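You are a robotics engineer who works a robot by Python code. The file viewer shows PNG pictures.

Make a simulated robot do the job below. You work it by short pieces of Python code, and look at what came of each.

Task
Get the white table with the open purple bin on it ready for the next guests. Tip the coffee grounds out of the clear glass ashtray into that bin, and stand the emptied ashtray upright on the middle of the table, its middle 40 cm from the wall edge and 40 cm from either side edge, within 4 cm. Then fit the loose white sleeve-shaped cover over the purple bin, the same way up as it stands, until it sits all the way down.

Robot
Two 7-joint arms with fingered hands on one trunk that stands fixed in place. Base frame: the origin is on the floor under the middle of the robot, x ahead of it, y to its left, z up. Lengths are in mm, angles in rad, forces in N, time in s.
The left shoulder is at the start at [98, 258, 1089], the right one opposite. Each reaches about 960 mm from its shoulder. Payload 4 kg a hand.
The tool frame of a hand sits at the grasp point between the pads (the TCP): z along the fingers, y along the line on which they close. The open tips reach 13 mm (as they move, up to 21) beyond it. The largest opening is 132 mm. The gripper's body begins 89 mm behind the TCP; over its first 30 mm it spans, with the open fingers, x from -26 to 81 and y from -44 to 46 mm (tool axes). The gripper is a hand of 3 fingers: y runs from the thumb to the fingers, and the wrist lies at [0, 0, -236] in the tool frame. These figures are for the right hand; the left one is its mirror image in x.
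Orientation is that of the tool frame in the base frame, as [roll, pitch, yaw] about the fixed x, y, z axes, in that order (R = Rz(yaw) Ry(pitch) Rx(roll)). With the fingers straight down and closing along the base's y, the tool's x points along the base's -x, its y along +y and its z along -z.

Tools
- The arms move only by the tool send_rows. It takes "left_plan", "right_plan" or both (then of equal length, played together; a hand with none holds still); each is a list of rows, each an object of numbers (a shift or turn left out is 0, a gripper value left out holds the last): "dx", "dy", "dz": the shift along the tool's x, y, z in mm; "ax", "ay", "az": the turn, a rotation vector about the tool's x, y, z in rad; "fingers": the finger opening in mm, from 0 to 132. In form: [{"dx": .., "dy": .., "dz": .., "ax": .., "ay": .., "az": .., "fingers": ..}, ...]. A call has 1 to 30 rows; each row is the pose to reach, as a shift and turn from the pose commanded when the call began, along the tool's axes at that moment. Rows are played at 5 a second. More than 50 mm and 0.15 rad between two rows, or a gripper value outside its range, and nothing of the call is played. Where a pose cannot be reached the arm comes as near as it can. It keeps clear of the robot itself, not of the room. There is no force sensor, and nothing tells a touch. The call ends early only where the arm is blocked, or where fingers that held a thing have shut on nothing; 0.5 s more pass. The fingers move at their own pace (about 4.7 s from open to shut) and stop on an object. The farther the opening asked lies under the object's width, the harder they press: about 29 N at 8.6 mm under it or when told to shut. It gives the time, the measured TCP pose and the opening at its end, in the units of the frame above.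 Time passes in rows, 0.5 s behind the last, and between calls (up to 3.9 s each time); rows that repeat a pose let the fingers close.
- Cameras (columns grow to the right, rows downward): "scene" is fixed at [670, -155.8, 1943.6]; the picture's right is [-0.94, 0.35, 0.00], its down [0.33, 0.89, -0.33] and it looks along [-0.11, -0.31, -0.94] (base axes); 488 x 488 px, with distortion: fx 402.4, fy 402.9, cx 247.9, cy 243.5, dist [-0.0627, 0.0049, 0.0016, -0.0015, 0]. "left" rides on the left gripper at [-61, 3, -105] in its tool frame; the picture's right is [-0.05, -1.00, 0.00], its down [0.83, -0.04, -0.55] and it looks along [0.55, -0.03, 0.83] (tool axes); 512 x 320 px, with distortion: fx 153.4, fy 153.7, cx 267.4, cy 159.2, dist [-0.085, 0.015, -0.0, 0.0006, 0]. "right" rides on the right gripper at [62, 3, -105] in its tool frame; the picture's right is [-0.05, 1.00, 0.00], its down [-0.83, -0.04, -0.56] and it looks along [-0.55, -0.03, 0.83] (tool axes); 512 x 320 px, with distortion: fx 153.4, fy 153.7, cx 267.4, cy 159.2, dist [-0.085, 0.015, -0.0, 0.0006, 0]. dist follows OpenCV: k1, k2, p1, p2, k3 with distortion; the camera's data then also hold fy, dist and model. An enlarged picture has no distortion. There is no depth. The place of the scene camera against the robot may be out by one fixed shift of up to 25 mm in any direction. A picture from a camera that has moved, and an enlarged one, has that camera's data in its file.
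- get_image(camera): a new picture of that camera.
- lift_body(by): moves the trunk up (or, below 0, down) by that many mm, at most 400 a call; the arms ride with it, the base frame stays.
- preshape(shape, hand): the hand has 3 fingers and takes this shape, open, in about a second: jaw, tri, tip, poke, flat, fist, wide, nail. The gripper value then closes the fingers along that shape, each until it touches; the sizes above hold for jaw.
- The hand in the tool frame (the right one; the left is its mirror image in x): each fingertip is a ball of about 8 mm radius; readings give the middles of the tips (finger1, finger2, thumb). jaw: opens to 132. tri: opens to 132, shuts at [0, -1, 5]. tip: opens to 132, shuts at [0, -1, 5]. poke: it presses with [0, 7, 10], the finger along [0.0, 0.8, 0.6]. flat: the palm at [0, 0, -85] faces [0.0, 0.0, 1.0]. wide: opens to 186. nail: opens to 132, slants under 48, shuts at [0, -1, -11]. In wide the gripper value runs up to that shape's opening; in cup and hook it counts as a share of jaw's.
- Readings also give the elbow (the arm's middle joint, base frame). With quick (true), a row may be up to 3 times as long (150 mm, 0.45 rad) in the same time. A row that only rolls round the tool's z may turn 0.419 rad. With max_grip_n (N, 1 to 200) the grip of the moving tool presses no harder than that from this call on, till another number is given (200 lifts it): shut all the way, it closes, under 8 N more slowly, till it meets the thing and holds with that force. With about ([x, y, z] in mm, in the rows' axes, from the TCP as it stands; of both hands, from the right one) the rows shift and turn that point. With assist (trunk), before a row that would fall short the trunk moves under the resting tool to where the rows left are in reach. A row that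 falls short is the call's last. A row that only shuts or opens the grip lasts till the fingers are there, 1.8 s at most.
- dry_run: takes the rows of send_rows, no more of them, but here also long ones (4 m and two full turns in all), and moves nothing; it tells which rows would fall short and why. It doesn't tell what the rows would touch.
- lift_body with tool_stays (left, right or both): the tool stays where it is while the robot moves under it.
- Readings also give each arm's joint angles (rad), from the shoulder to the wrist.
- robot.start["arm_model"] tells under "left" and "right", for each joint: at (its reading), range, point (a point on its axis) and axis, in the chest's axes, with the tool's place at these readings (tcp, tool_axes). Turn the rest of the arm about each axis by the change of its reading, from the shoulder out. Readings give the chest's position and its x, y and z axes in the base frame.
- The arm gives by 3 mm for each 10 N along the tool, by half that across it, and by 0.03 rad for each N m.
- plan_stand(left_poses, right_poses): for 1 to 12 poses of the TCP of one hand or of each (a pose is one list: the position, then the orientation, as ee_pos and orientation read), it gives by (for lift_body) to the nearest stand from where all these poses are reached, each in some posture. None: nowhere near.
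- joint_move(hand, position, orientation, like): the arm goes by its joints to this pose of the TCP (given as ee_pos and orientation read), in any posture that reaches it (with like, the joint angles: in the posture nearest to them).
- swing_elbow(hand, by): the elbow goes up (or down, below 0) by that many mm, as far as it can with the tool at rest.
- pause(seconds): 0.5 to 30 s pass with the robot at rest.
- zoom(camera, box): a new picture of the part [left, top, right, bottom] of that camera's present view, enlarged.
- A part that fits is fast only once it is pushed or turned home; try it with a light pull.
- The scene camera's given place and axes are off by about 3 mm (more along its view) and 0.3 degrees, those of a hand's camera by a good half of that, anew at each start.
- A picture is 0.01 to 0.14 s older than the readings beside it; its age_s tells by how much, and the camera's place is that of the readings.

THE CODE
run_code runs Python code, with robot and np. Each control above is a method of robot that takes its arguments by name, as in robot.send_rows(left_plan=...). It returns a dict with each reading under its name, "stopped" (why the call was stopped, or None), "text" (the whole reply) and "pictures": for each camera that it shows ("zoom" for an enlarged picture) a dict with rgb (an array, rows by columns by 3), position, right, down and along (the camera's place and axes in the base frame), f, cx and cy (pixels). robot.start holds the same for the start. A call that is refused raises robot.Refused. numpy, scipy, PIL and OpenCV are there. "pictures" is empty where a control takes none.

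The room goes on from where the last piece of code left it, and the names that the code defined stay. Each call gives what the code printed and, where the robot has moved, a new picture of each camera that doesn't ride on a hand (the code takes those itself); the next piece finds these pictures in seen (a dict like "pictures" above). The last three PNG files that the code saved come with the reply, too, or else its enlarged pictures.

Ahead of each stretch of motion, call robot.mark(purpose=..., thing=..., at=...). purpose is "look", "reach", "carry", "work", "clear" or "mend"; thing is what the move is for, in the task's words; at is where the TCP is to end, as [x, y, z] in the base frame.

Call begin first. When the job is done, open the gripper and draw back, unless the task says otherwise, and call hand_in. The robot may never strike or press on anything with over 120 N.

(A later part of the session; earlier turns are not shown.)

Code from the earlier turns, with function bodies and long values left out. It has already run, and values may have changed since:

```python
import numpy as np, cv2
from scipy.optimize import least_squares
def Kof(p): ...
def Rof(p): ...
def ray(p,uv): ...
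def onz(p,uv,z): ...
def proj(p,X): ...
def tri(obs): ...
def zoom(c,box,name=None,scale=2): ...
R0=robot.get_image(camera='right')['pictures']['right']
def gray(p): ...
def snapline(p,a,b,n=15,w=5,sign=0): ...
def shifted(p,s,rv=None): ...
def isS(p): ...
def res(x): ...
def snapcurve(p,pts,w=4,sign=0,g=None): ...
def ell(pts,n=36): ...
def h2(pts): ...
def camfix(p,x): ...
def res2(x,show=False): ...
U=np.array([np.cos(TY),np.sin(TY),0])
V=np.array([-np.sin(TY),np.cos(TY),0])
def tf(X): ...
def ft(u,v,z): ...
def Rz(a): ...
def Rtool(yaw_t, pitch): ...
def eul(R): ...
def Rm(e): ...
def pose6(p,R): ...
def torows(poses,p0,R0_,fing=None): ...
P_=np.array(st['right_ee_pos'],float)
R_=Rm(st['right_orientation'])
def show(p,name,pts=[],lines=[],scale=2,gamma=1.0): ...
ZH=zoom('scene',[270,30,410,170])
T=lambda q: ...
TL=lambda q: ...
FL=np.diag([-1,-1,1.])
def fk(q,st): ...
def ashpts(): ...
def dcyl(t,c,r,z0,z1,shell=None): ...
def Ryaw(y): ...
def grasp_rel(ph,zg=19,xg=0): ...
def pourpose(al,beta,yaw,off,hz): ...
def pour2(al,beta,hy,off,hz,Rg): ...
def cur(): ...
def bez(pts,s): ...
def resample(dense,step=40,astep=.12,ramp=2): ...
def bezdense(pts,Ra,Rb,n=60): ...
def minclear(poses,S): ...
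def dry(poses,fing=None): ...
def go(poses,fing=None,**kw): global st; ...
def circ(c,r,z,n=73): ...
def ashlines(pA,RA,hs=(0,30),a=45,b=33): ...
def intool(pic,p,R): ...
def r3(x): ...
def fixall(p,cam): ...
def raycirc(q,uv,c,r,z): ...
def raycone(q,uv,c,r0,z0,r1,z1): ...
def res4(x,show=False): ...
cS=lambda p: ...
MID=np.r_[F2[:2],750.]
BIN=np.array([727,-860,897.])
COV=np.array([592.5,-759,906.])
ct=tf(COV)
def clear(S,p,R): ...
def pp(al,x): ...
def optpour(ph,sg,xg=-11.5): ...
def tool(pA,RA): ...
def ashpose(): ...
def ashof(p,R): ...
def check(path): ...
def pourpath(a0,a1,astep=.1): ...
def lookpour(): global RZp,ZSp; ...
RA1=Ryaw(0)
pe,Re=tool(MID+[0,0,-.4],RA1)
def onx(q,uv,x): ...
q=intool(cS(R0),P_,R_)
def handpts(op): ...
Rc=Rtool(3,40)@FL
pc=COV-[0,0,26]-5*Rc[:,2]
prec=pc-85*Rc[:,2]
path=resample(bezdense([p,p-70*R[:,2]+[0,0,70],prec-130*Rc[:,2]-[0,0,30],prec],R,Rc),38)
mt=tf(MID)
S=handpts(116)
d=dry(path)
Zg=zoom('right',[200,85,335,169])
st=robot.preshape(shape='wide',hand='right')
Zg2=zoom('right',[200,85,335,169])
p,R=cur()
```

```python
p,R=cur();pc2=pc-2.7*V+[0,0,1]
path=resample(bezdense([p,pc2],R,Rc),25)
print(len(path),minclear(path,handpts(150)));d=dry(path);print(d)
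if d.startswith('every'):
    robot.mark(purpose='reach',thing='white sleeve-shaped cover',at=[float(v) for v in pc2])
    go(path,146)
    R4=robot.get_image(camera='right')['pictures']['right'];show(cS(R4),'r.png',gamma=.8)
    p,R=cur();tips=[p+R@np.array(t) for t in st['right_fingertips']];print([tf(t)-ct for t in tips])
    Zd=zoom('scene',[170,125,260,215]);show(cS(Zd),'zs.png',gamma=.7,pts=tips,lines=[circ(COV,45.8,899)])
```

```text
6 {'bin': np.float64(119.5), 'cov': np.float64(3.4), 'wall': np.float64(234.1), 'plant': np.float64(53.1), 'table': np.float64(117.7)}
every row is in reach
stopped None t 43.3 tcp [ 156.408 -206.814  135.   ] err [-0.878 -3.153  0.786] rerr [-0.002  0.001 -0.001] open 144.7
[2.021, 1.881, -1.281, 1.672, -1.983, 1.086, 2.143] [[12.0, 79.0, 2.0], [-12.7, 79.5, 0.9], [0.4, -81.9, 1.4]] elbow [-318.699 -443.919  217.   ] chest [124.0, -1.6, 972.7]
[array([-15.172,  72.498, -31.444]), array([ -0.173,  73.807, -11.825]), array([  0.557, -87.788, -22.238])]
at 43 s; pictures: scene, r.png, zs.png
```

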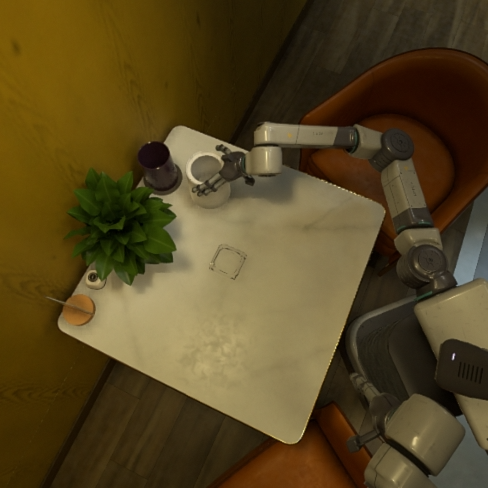

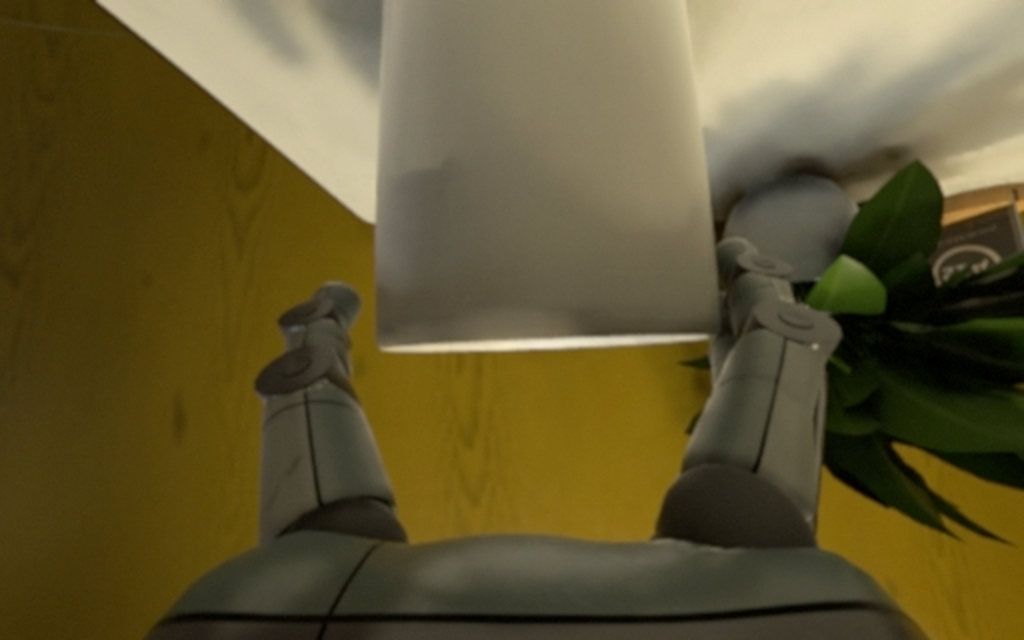

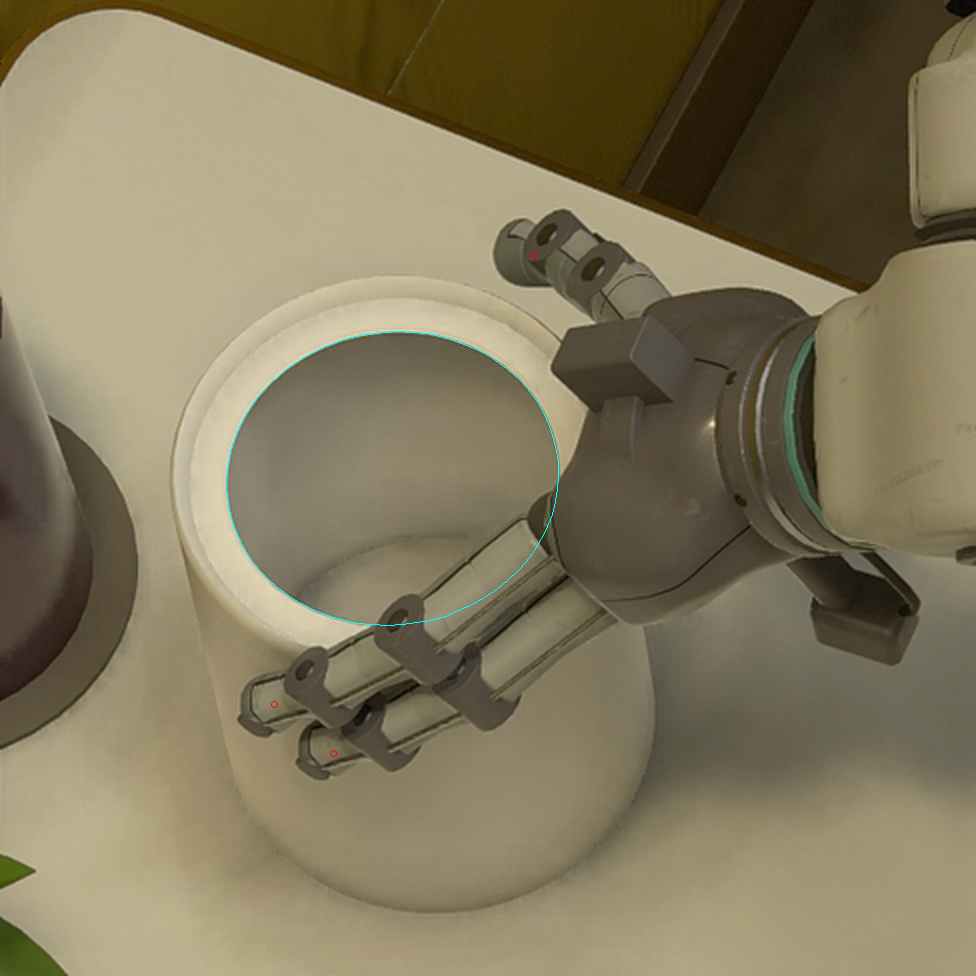

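```python
q=cS(R4)
eL=snapline(q,h2((381,60)),h2((375,300)),8,3);eR=snapline(q,h2((694,70)),h2((712,225)),6,3)
f=least_squares(lambda x:[raycone(q,uv,x,65,750,61,906) for uv in np.r_[eL,eR]],COV[:2],loss='soft_l1');print(tf(np.r_[f.x,906]),ct,f.fun.round(1))
p,R=cur();print(R.T@(q['position']-p))
pt=p+5.5*V+2*U-[0,0,3]
go([(pt,R),(pt,R)],[140,134])
p,R=cur();go([(p,R)]*3,0,max_grip_n=22)
R5=robot.get_image(camera='right')['pictures']['right'];show(cS(R5),'r.png',gamma=.8)
p,R=cur();tips=[p+R@np.array(t) for t in st['right_fingertips']];print([tf(t)-ct for t in tips])
Zd=zoom('scene',[170,125,260,215]);show(cS(Zd),'zs.png',gamma=.7,pts=tips,lines=[circ(COV,45.8,899),circ(COV,65,751)])
```

```text
[ 158.478 -202.579  156.   ] [ 161.111 -200.76   156.   ] [ 0.6 -1.   0.1 -0.1  0.   0.3  0.1 -0.3 -0.8 -0.2  0.2  0.3  0.2  0.2]
[  58.368    3.712 -107.013]
stopped None t 44.6 tcp [ 158.569 -200.179  131.7  ] err [ 0.161  1.134 -0.3  ] rerr [-0.001 -0.     0.   ] open 132.1
[2.014, 1.869, -1.285, 1.672, -1.993, 1.08, 2.159] [[11.4, 72.9, 6.3], [-11.3, 75.4, 4.9], [0.4, -74.2, 4.8]] elbow [-317.4   -439.542  215.6  ] chest [123.8, -1.5, 972.8]
stopped None t 46.0 tcp [ 158.851 -200.323  131.8  ] err [ 0.282 -0.143  0.1  ] rerr [-0.005  0.001 -0.001] open 124.2
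[2.016, 1.869, -1.285, 1.67, -1.99, 1.079, 2.157] [[12.1, 66.1, 5.7], [-12.7, 68.1, 6.1], [-0.5, -68.1, 5.8]] elbow [-317.4   -439.542  215.6  ] chest [123.9, -1.4, 972.7]
[array([ -9.612,  66.255, -36.932]), array([  6.523,  69.163, -18.212]), array([  6.531, -67.25 , -27.754])]
at 46 s; pictures: scene, r.png, zs.png
```

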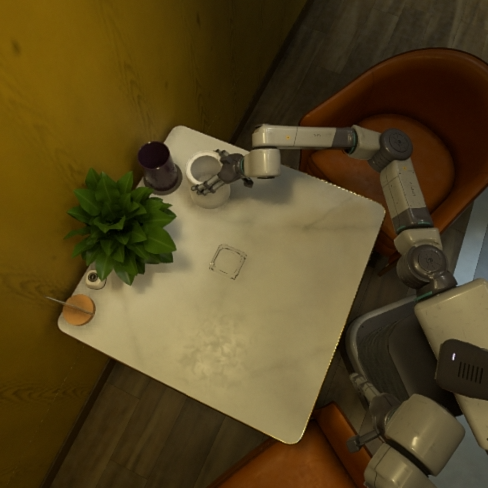

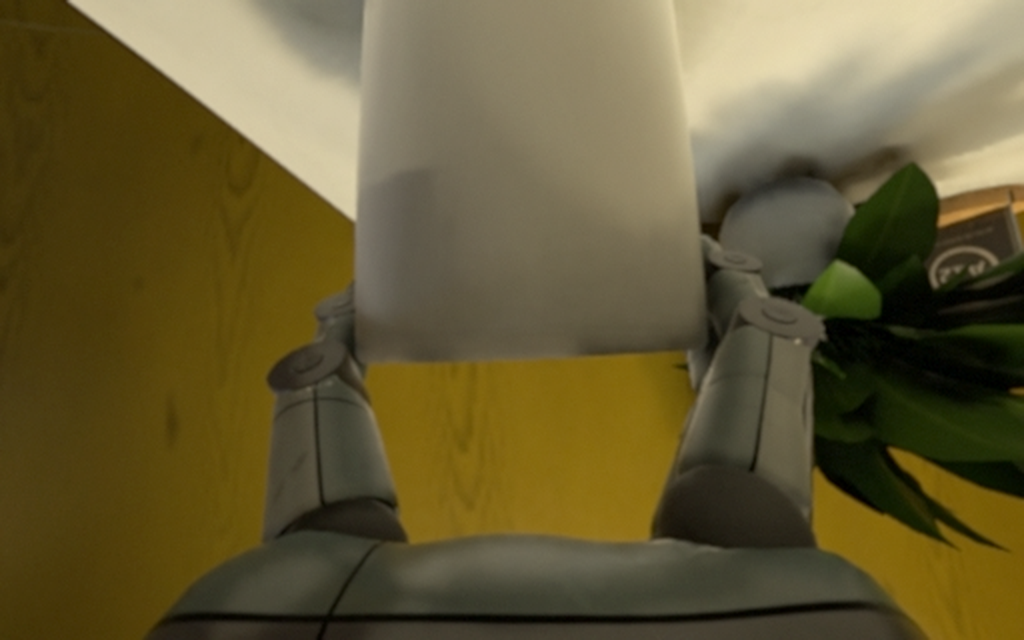

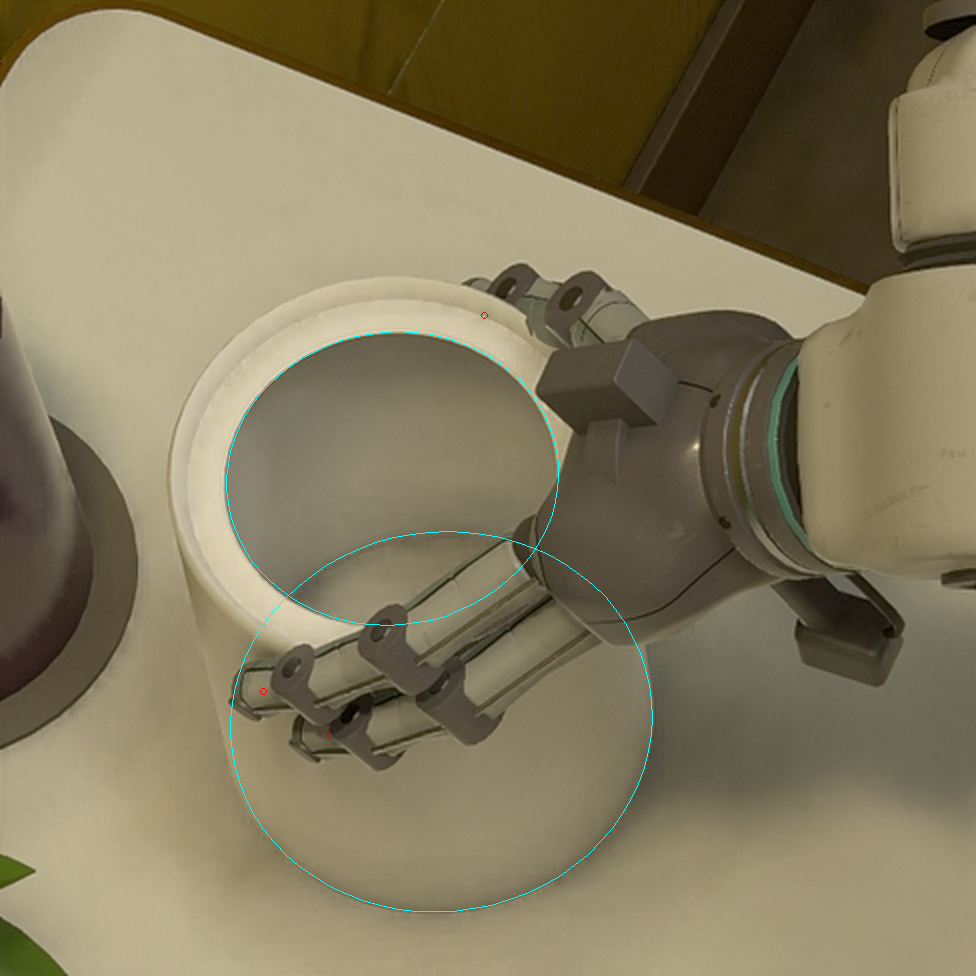

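```python
PG,RG=cur();off=PG-COV
pfin=PG+np.r_[BIN[:2]-COV[:2],3]
robot.mark(purpose='carry',thing='white sleeve-shaped cover',at=[float(v) for v in pfin])
path=resample(bezdense([PG,PG+[0,0,70]],RG,RG),20)
d=dry(path);print(d)
go(path)
p,R=cur();c=p-off
R6=robot.get_image(camera='right')['pictures']['right'];show(cS(R6),'r.png',gamma=.8)
Zd=zoom('scene',[160,110,250,200]);show(cS(Zd),'zs.png',gamma=.7,lines=[circ(c,45.8,c[2]-7),circ(c,65,c[2]-155)])
```

```text
every row is in reach
stopped None t 47.6 tcp [ 160.903 -199.981  202.5  ] err [2.053 0.341 0.7  ] rerr [ 0.002 -0.001 -0.   ] open 124.0
[2.093, 1.794, -1.164, 1.6, -1.988, 1.26, 2.063] [[12.1, 66.1, 5.7], [-11.7, 67.3, 6.1], [-0.5, -68.1, 5.8]] elbow [-297.09  -424.955  215.2  ] chest [124.1, -1.6, 972.7]
at 48 s; pictures: scene, r.png, zs.png
```

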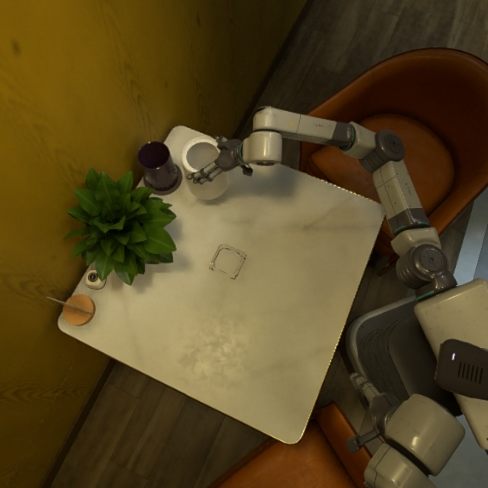

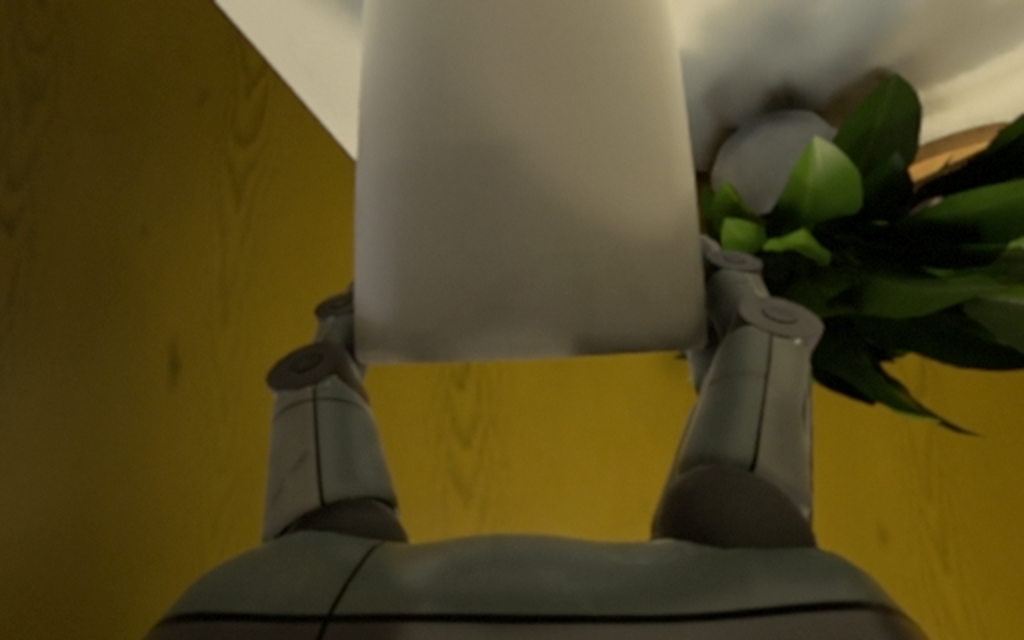

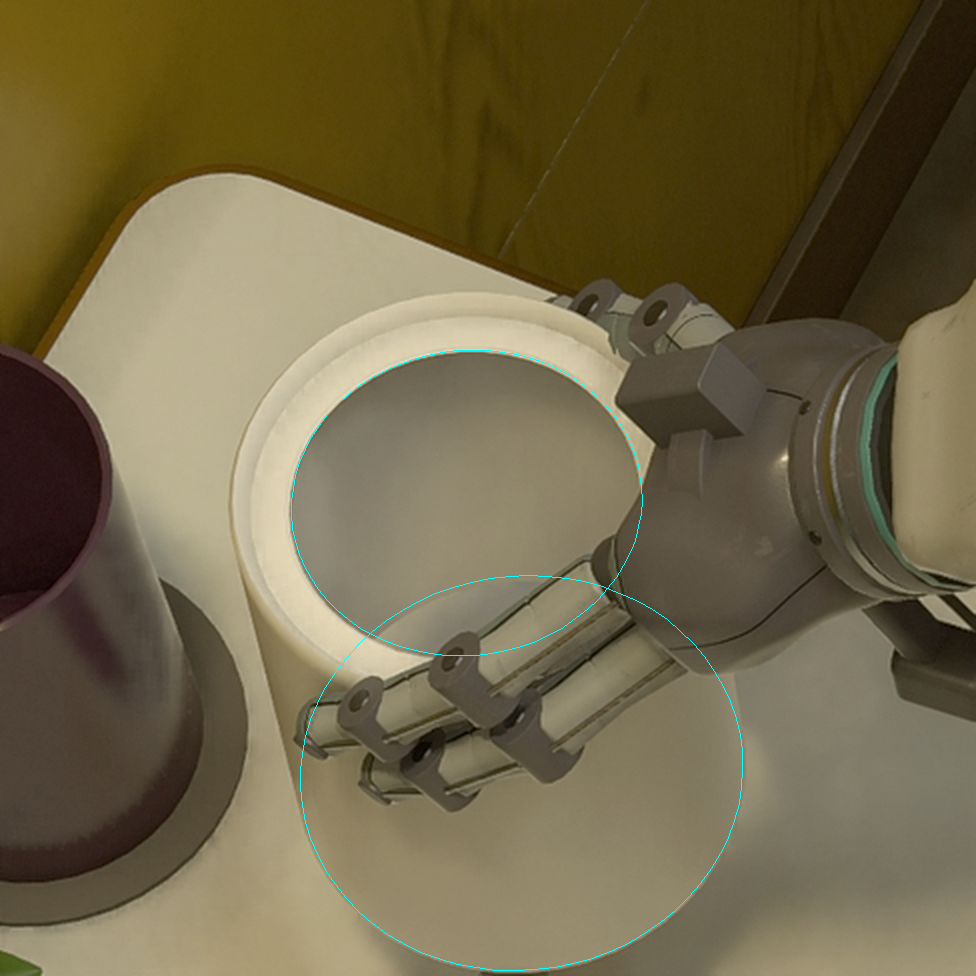

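```python
p,R=cur();pab=PG+np.r_[BIN[:2]-COV[:2],160]-1.0*U
CPt=np.array([np.r_[RG.T@(x-PG),0] for z,r in [(750,65.3),(790,64.2),(830,63),(870,62),(906,61)] for x in circ(COV,r,z,37)])
path=resample(bezdense([p,p+[0,0,115],p+[0,0,125]+30*U,pab+[0,0,18]-40*U,pab],R,RG),28,ramp=3)
print(len(path),minclear(path,CPt),minclear(path,handpts(122)));d=dry(path);print(d)
print(dry(path[::3]+[(pab,RG),(pab-[0,0,80],RG),(pab-[0,0,162],RG)]))
if d.startswith('every') and minclear(path,CPt)['bin']>12:
    go(path)
    p,R=cur();c=p-off
    R6=robot.get_image(camera='right')['pictures']['right'];show(cS(R6),'r.png',gamma=.8)
    Zd=zoom('scene',[100,98,200,198]);show(cS(Zd),'zs.png',gamma=.7,lines=[circ(BIN,45.8,c[2]-7),circ(BIN,65,c[2]-155)])
```

```text
12 {'bin': np.float64(17.6), 'cov': np.float64(-7.6), 'wall': np.float64(11.1), 'plant': np.float64(30.6), 'table': np.float64(77.5)} {'bin': np.float64(126.1), 'cov': np.float64(33.7), 'wall': np.float64(62.6), 'plant': np.float64(24.8), 'table': np.float64(189.1)}
every row is in reach
every row is in reach
stopped None t 50.6 tcp [ 324.1   -177.332  292.2  ] err [-0.413  0.291  0.4  ] rerr [ 0.004 -0.001 -0.   ] open 123.4
[2.286, 1.159, -0.934, 0.654, -2.302, 1.269, 1.606] [[11.8, 64.6, 7.0], [-12.0, 67.7, 7.0], [-0.6, -69.1, 5.0]] elbow [-184.958 -261.144  265.8  ] chest [125.3, -2.2, 974.1]
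at 51 s; pictures: scene, r.png, zs.png
```

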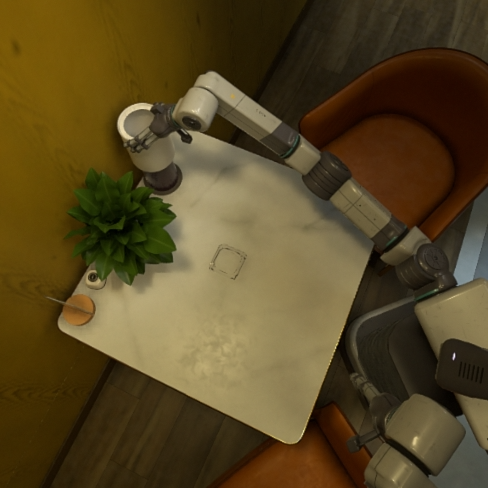

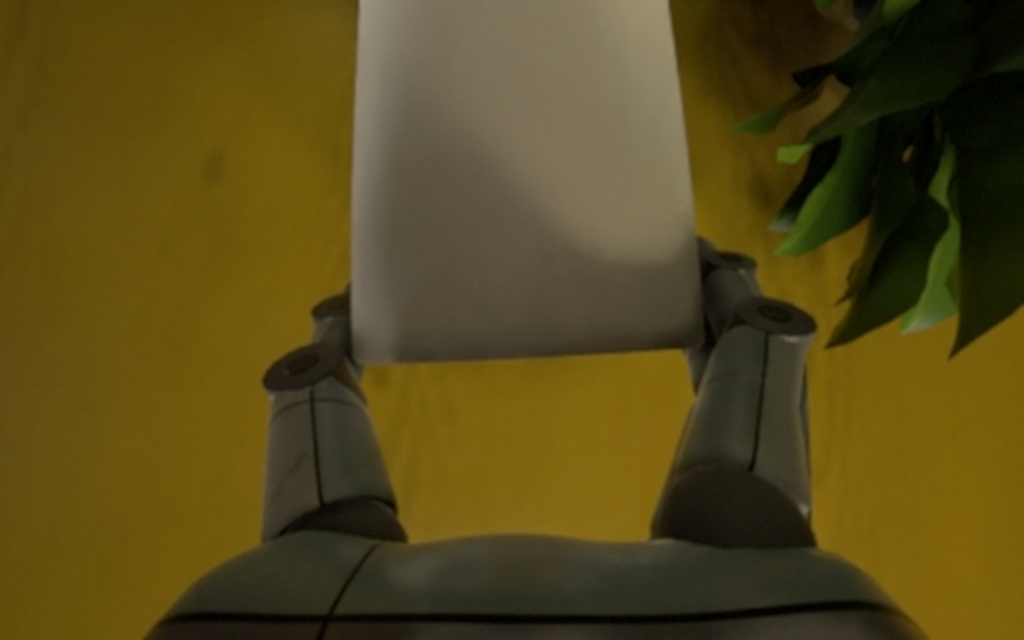

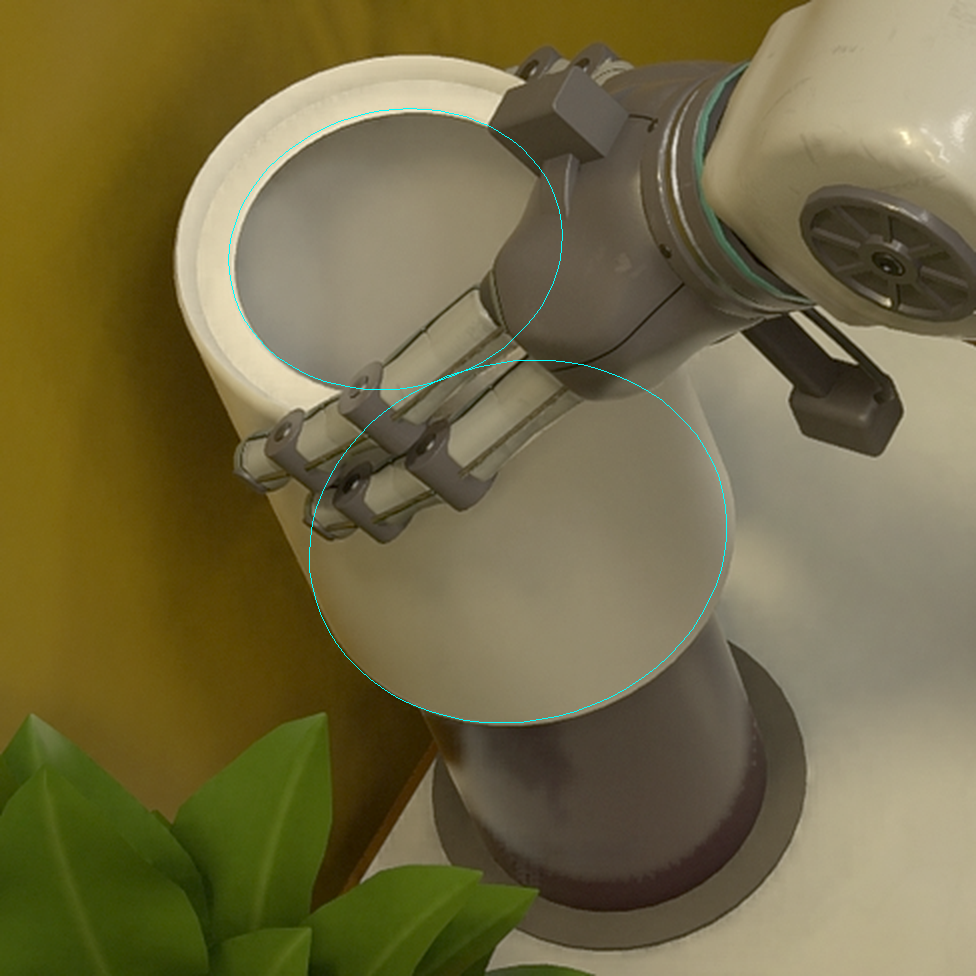

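```python
p,R=cur();pl=p+1.3*U;pl[2]=PG[2]+18
robot.mark(purpose='work',thing='white sleeve-shaped cover',at=[float(v) for v in pfin])
path=resample(bezdense([p,pl+[0,0,110],pl],R,RG),18,ramp=2);d=dry(path);print(len(path),d)
if d.startswith('every'):
    go(path)
    p,R=cur();c=p-off
    R6=robot.get_image(camera='right')['pictures']['right'];show(cS(R6),'r.png',gamma=.8)
    Zd=zoom('scene',[120,125,200,205]);show(cS(Zd),'zs.png',gamma=.7,lines=[circ(BIN,45.8,c[2]-7),circ(BIN,65,c[2]-155),circ(BIN,65.6,754)])
    Zl=zoom('left',[448,5,512,45]);show(Zl,'zl.png',gamma=.7)
```

```text
10 every row is in reach
stopped None t 52.9 tcp [ 323.173 -178.529  149.   ] err [-2.226 -1.197 -0.8  ] rerr [-0.002  0.002 -0.005] open 122.8
[1.866, 1.358, -0.963, 0.895, -2.059, 1.028, 1.784] [[11.8, 64.6, 7.0], [-12.3, 66.4, 6.2], [-0.6, -69.1, 5.0]] elbow [-205.502 -315.046  211.2  ] chest [125.2, -2.4, 974.1]
at 53 s; pictures: scene, r.png, zs.png, zl.png
```

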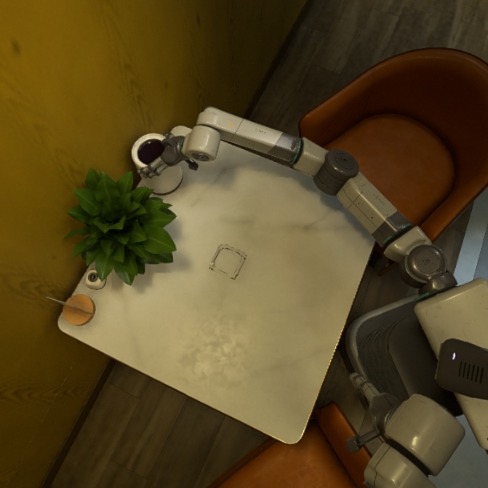

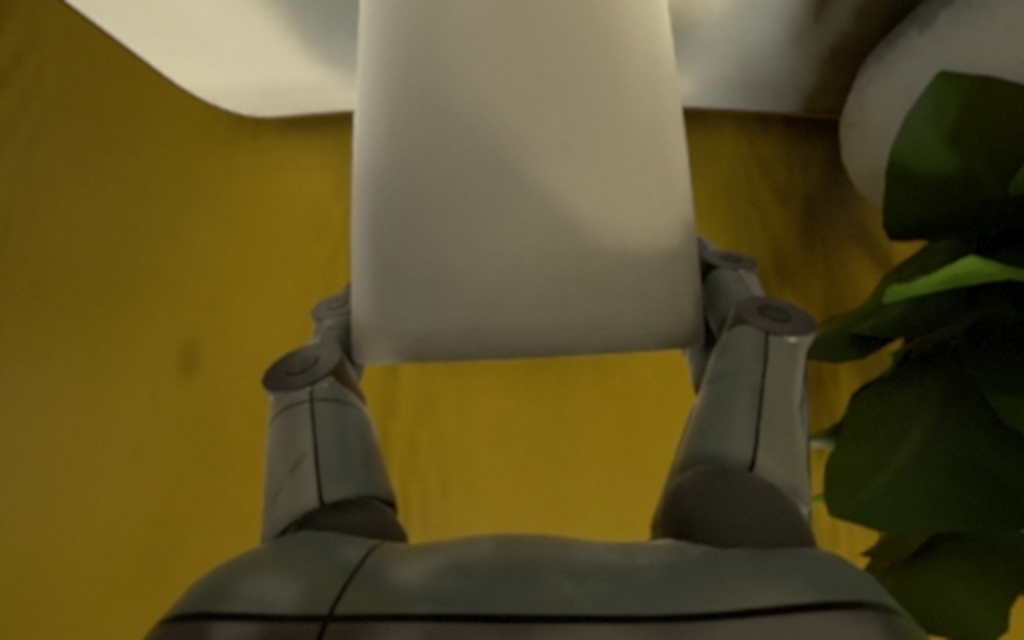

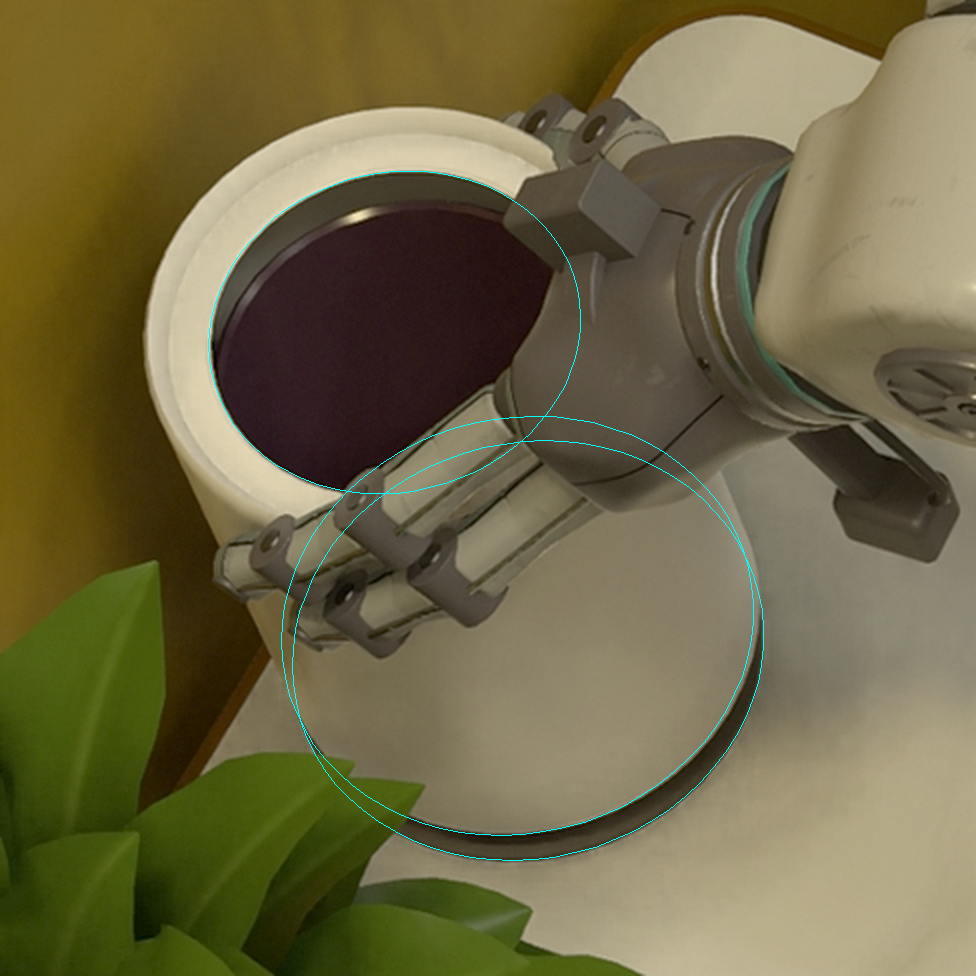

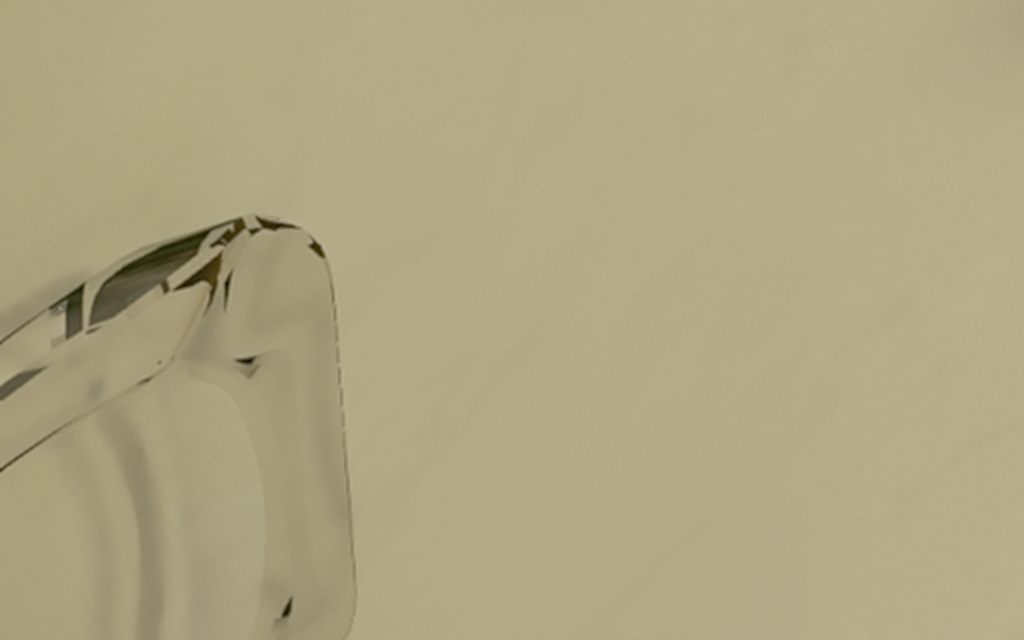

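```python
p,R=cur();pl=p+1.2*U;pl[2]=PG[2]+0.3
path=resample(bezdense([p,pl],R,R),6,ramp=2)
go(path)
R7=robot.get_image(camera='right')['pictures']['right'];show(cS(R7),'r.png',gamma=.8)
Zd=zoom('scene',[120,125,200,205]);show(cS(Zd),'zs.png',gamma=.7,lines=[circ(BIN,45.8,902)])
```

```text
stopped None t 54.2 tcp [ 325.935 -177.909  135.5  ] err [1.561 0.62  3.4  ] rerr [-0.003 -0.005  0.006] open 122.7
[1.827, 1.365, -0.969, 0.895, -2.037, 0.991, 1.798] [[11.8, 64.6, 7.0], [-12.3, 66.4, 6.2], [-0.6, -69.1, 5.0]] elbow [-202.331 -316.974  208.9  ] chest [123.6, -2.1, 975.1]
at 54 s; pictures: scene, r.png, zs.png
```

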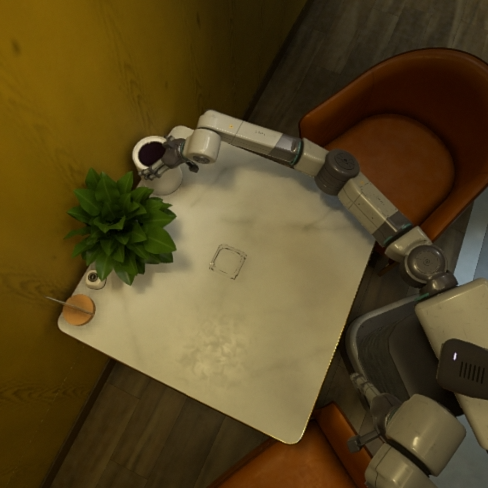

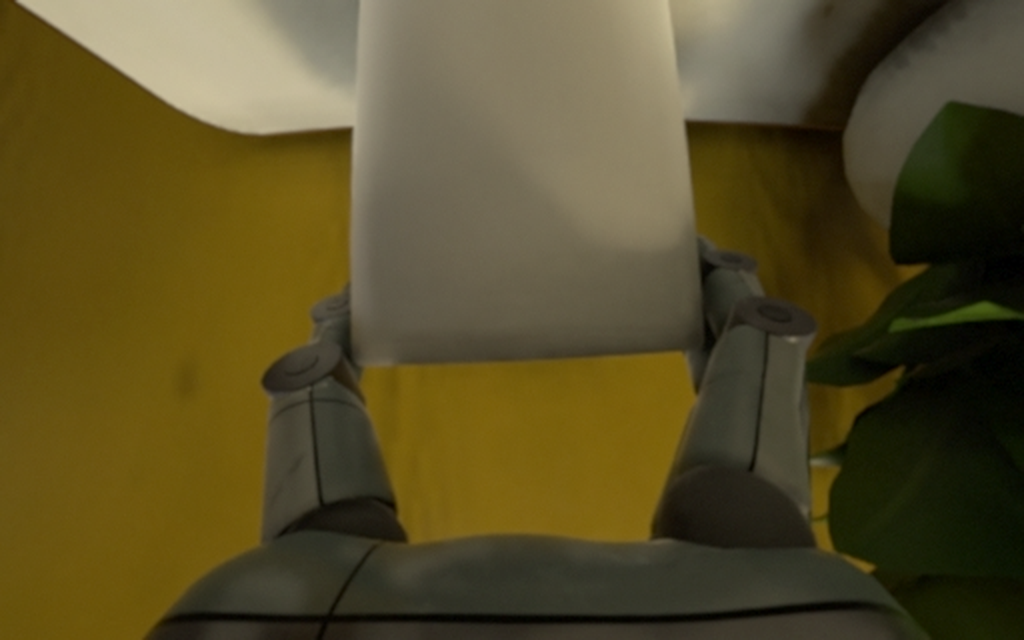

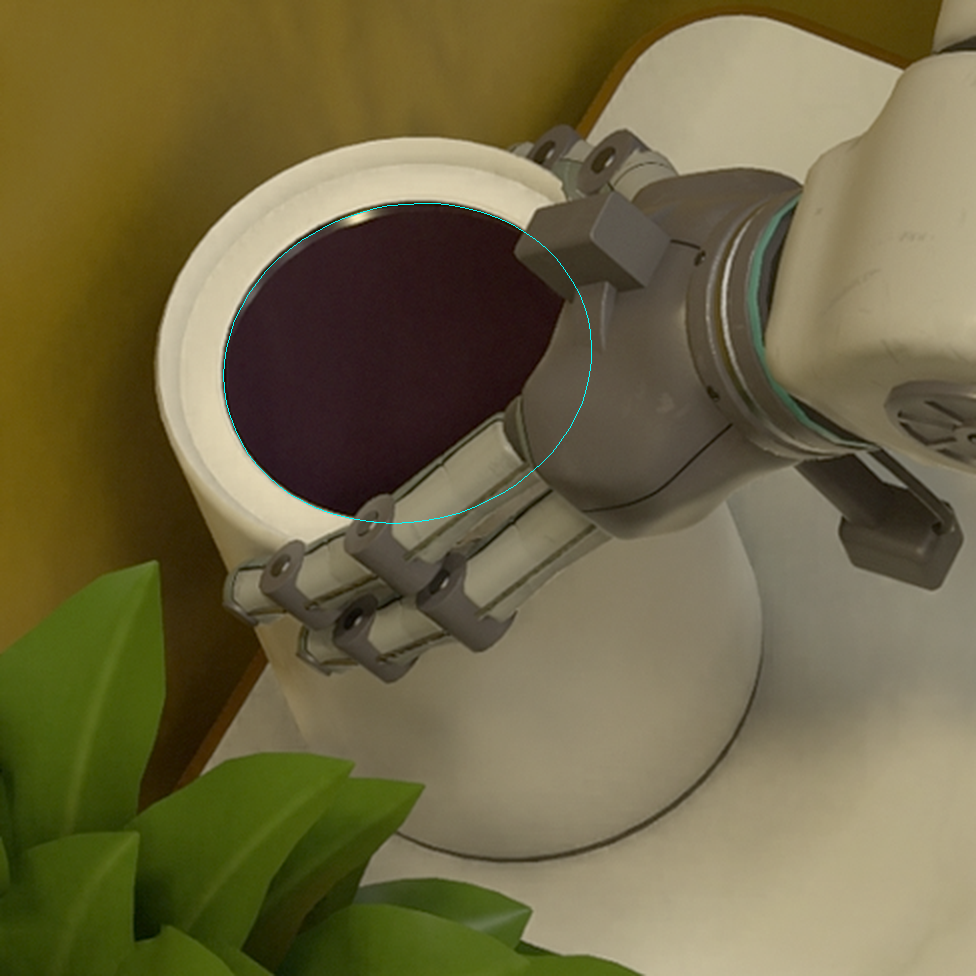

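```python
p,R=cur();pb=p-150*R[:,2]+[0,0,40]-25*V
robot.mark(purpose='clear',thing='white sleeve-shaped cover',at=[float(v) for v in pb])
go([(p+[0,0,1.5],R)],146)
p,R=cur();path=resample(bezdense([p,p-60*R[:,2]+[0,0,25],pb],R,R),32)
print(minclear(path,handpts(146)));d=dry(path);print(d)
if d.startswith('every') and st['right_opening']>138:
    go(path)
R8=robot.get_image(camera='right')['pictures']['right'];show(cS(R8),'r.png',gamma=.8)
Zd=zoom('scene',[120,125,200,205]);show(cS(Zd),'zs.png',gamma=.7,lines=[circ(BIN,45.8,902)])
ZF=zoom('scene',[40,100,400,460]);show(cS(ZF),'zf.png',gamma=.8,pts=[MID+[0,0,15]])
```

```text
stopped None t 54.9 tcp [ 326.788 -177.065  133.5  ] err [ 0.854  0.843 -3.5  ] rerr [ 0.003  0.003 -0.003] open 125.6
[1.829, 1.363, -0.967, 0.895, -2.039, 0.997, 1.794] [[12.2, 66.8, 5.8], [-11.8, 69.2, 5.8], [0.1, -73.5, 3.8]] elbow [-203.526 -315.765  209.1  ] chest [125.1, -3.3, 974.4]
{'bin': np.float64(20.9), 'cov': np.float64(-11.1), 'wall': np.float64(68.9), 'plant': np.float64(6.7), 'table': np.float64(124.7)}
every row is in reach
at 56 s; pictures: scene, r.png, zs.png, zf.png
```

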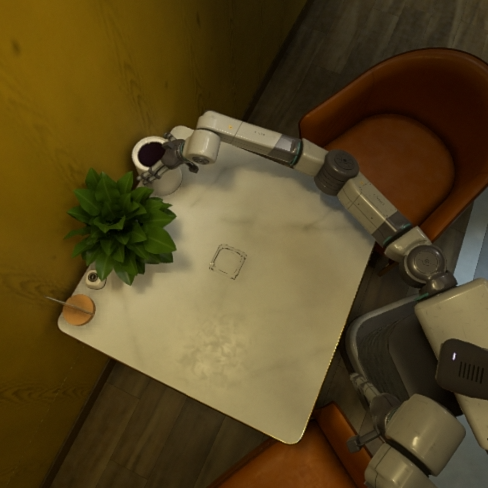

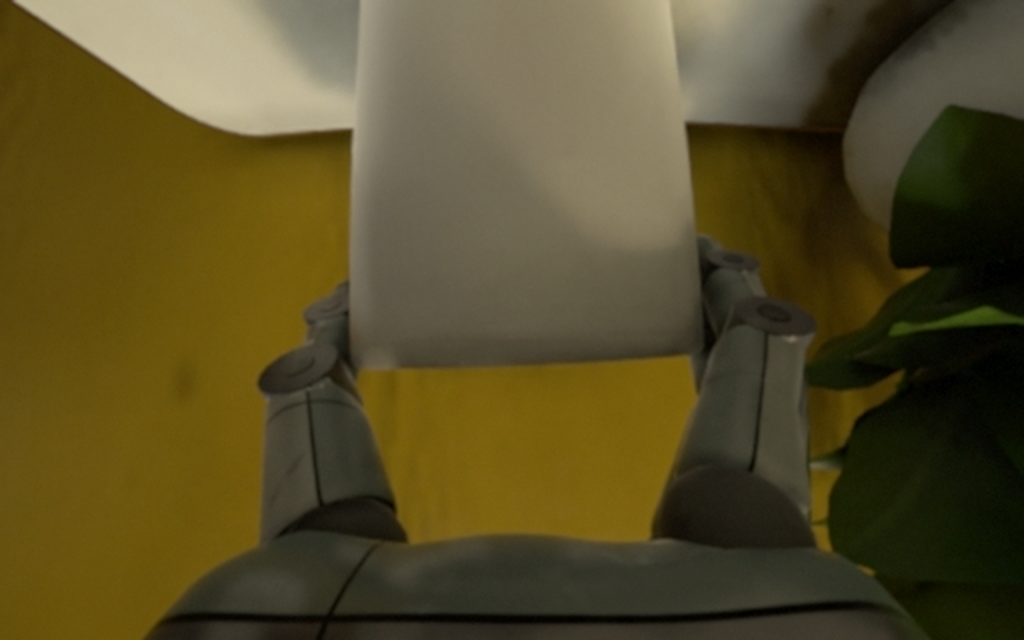

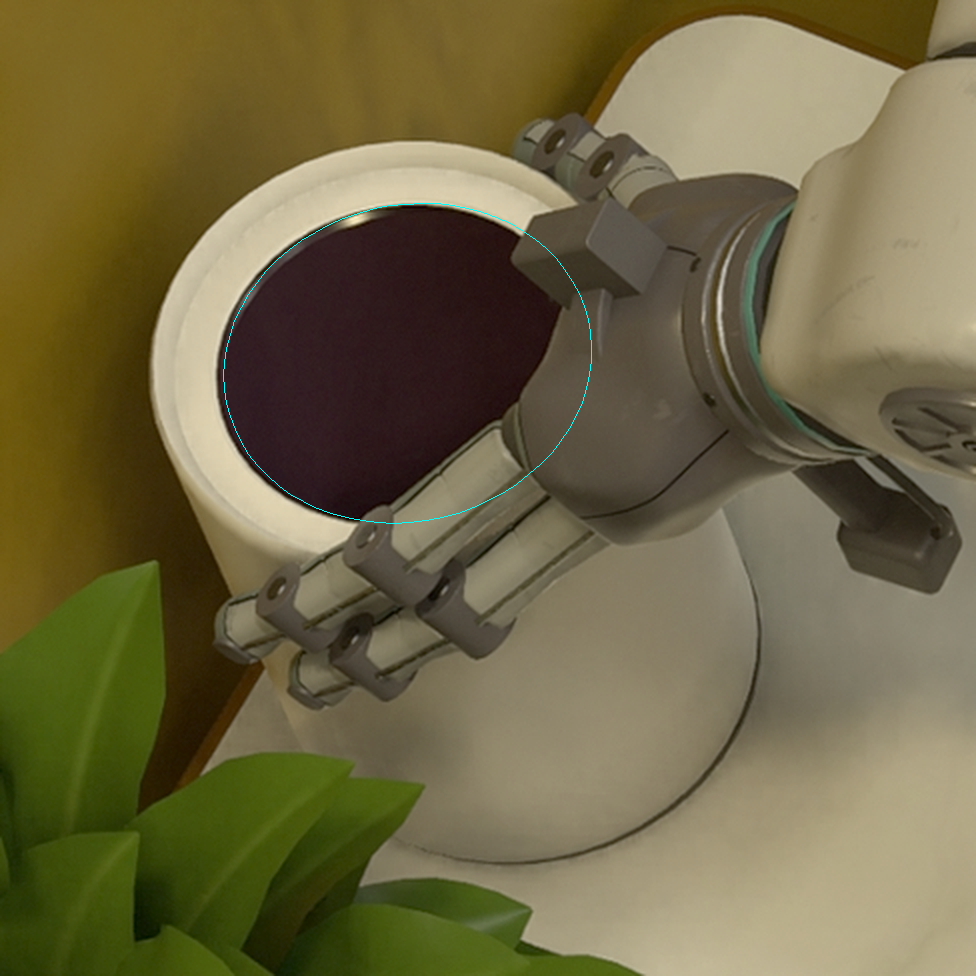

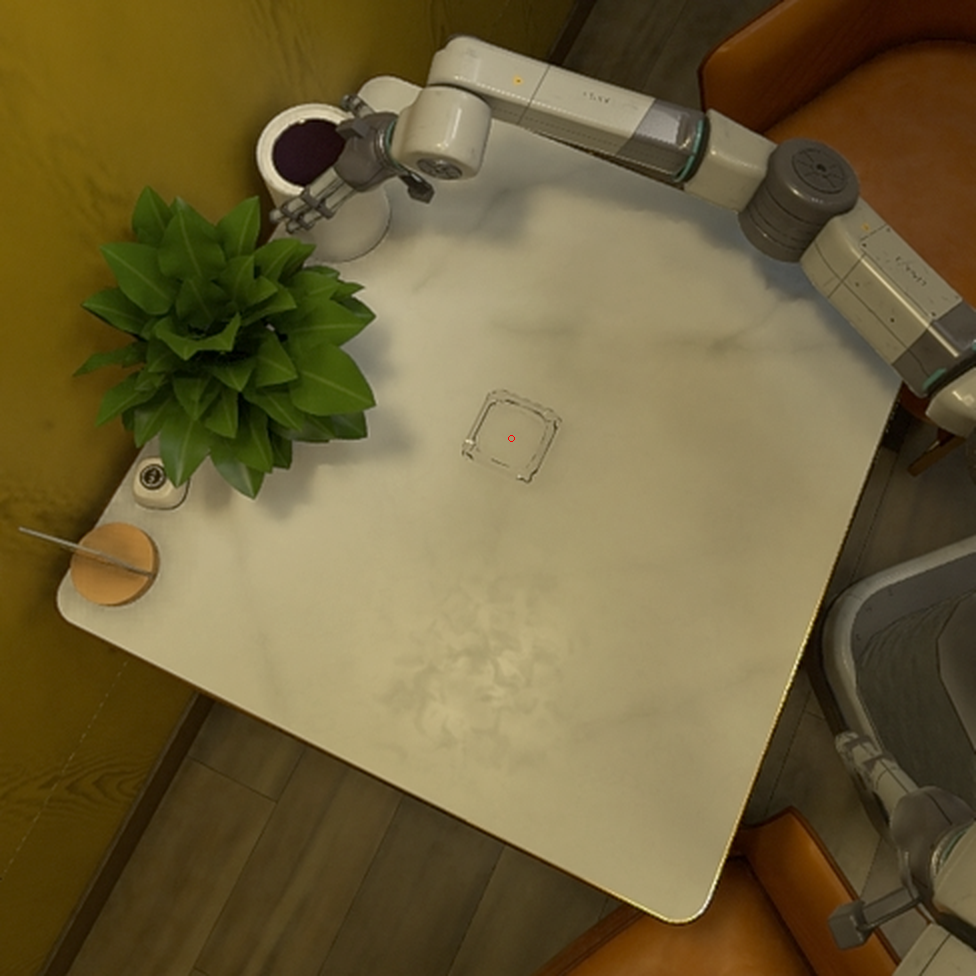

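```python
Zd=zoom('scene',[120,125,200,205]);show(cS(Zd),'z1.png',gamma=.7)
r=robot.dry_run(right_plan=[{'dx':0}]);t=np.array(r['right fingertips at the last pose, as now bent (base frame)']);gap=np.linalg.norm(t[:2].mean(0)-t[2])-16;print(gap)
if gap>138:
    robot.mark(purpose='clear',thing='white sleeve-shaped cover',at=[float(v) for v in pb])
    go(path)
R8=robot.get_image(camera='right')['pictures']['right'];show(cS(R8),'r.png',gamma=.8)
Zd=zoom('scene',[120,125,200,205]);show(cS(Zd),'zs.png',gamma=.7,lines=[circ(BIN,45.8,902)])
Zr=zoom('right',[190,0,390,125]);show(cS(Zr),'rz.png',gamma=.7)
```

```text
148.6465912188892
stopped None t 57.7 tcp [ 208.858 -209.812  273.2  ] err [-2.309  1.027  1.442] rerr [ 0.003  0.    -0.003] open 145.8
[1.944, 1.592, -0.82, 1.302, -2.053, 1.372, 1.864] [[11.3, 81.4, 1.1], [-11.8, 80.7, 0.4], [0.0, -82.0, -0.2]] elbow [-252.153 -383.36   228.8  ] chest [124.9, -3.4, 974.5]
at 58 s; pictures: scene, r.png, zs.png, rz.png
```

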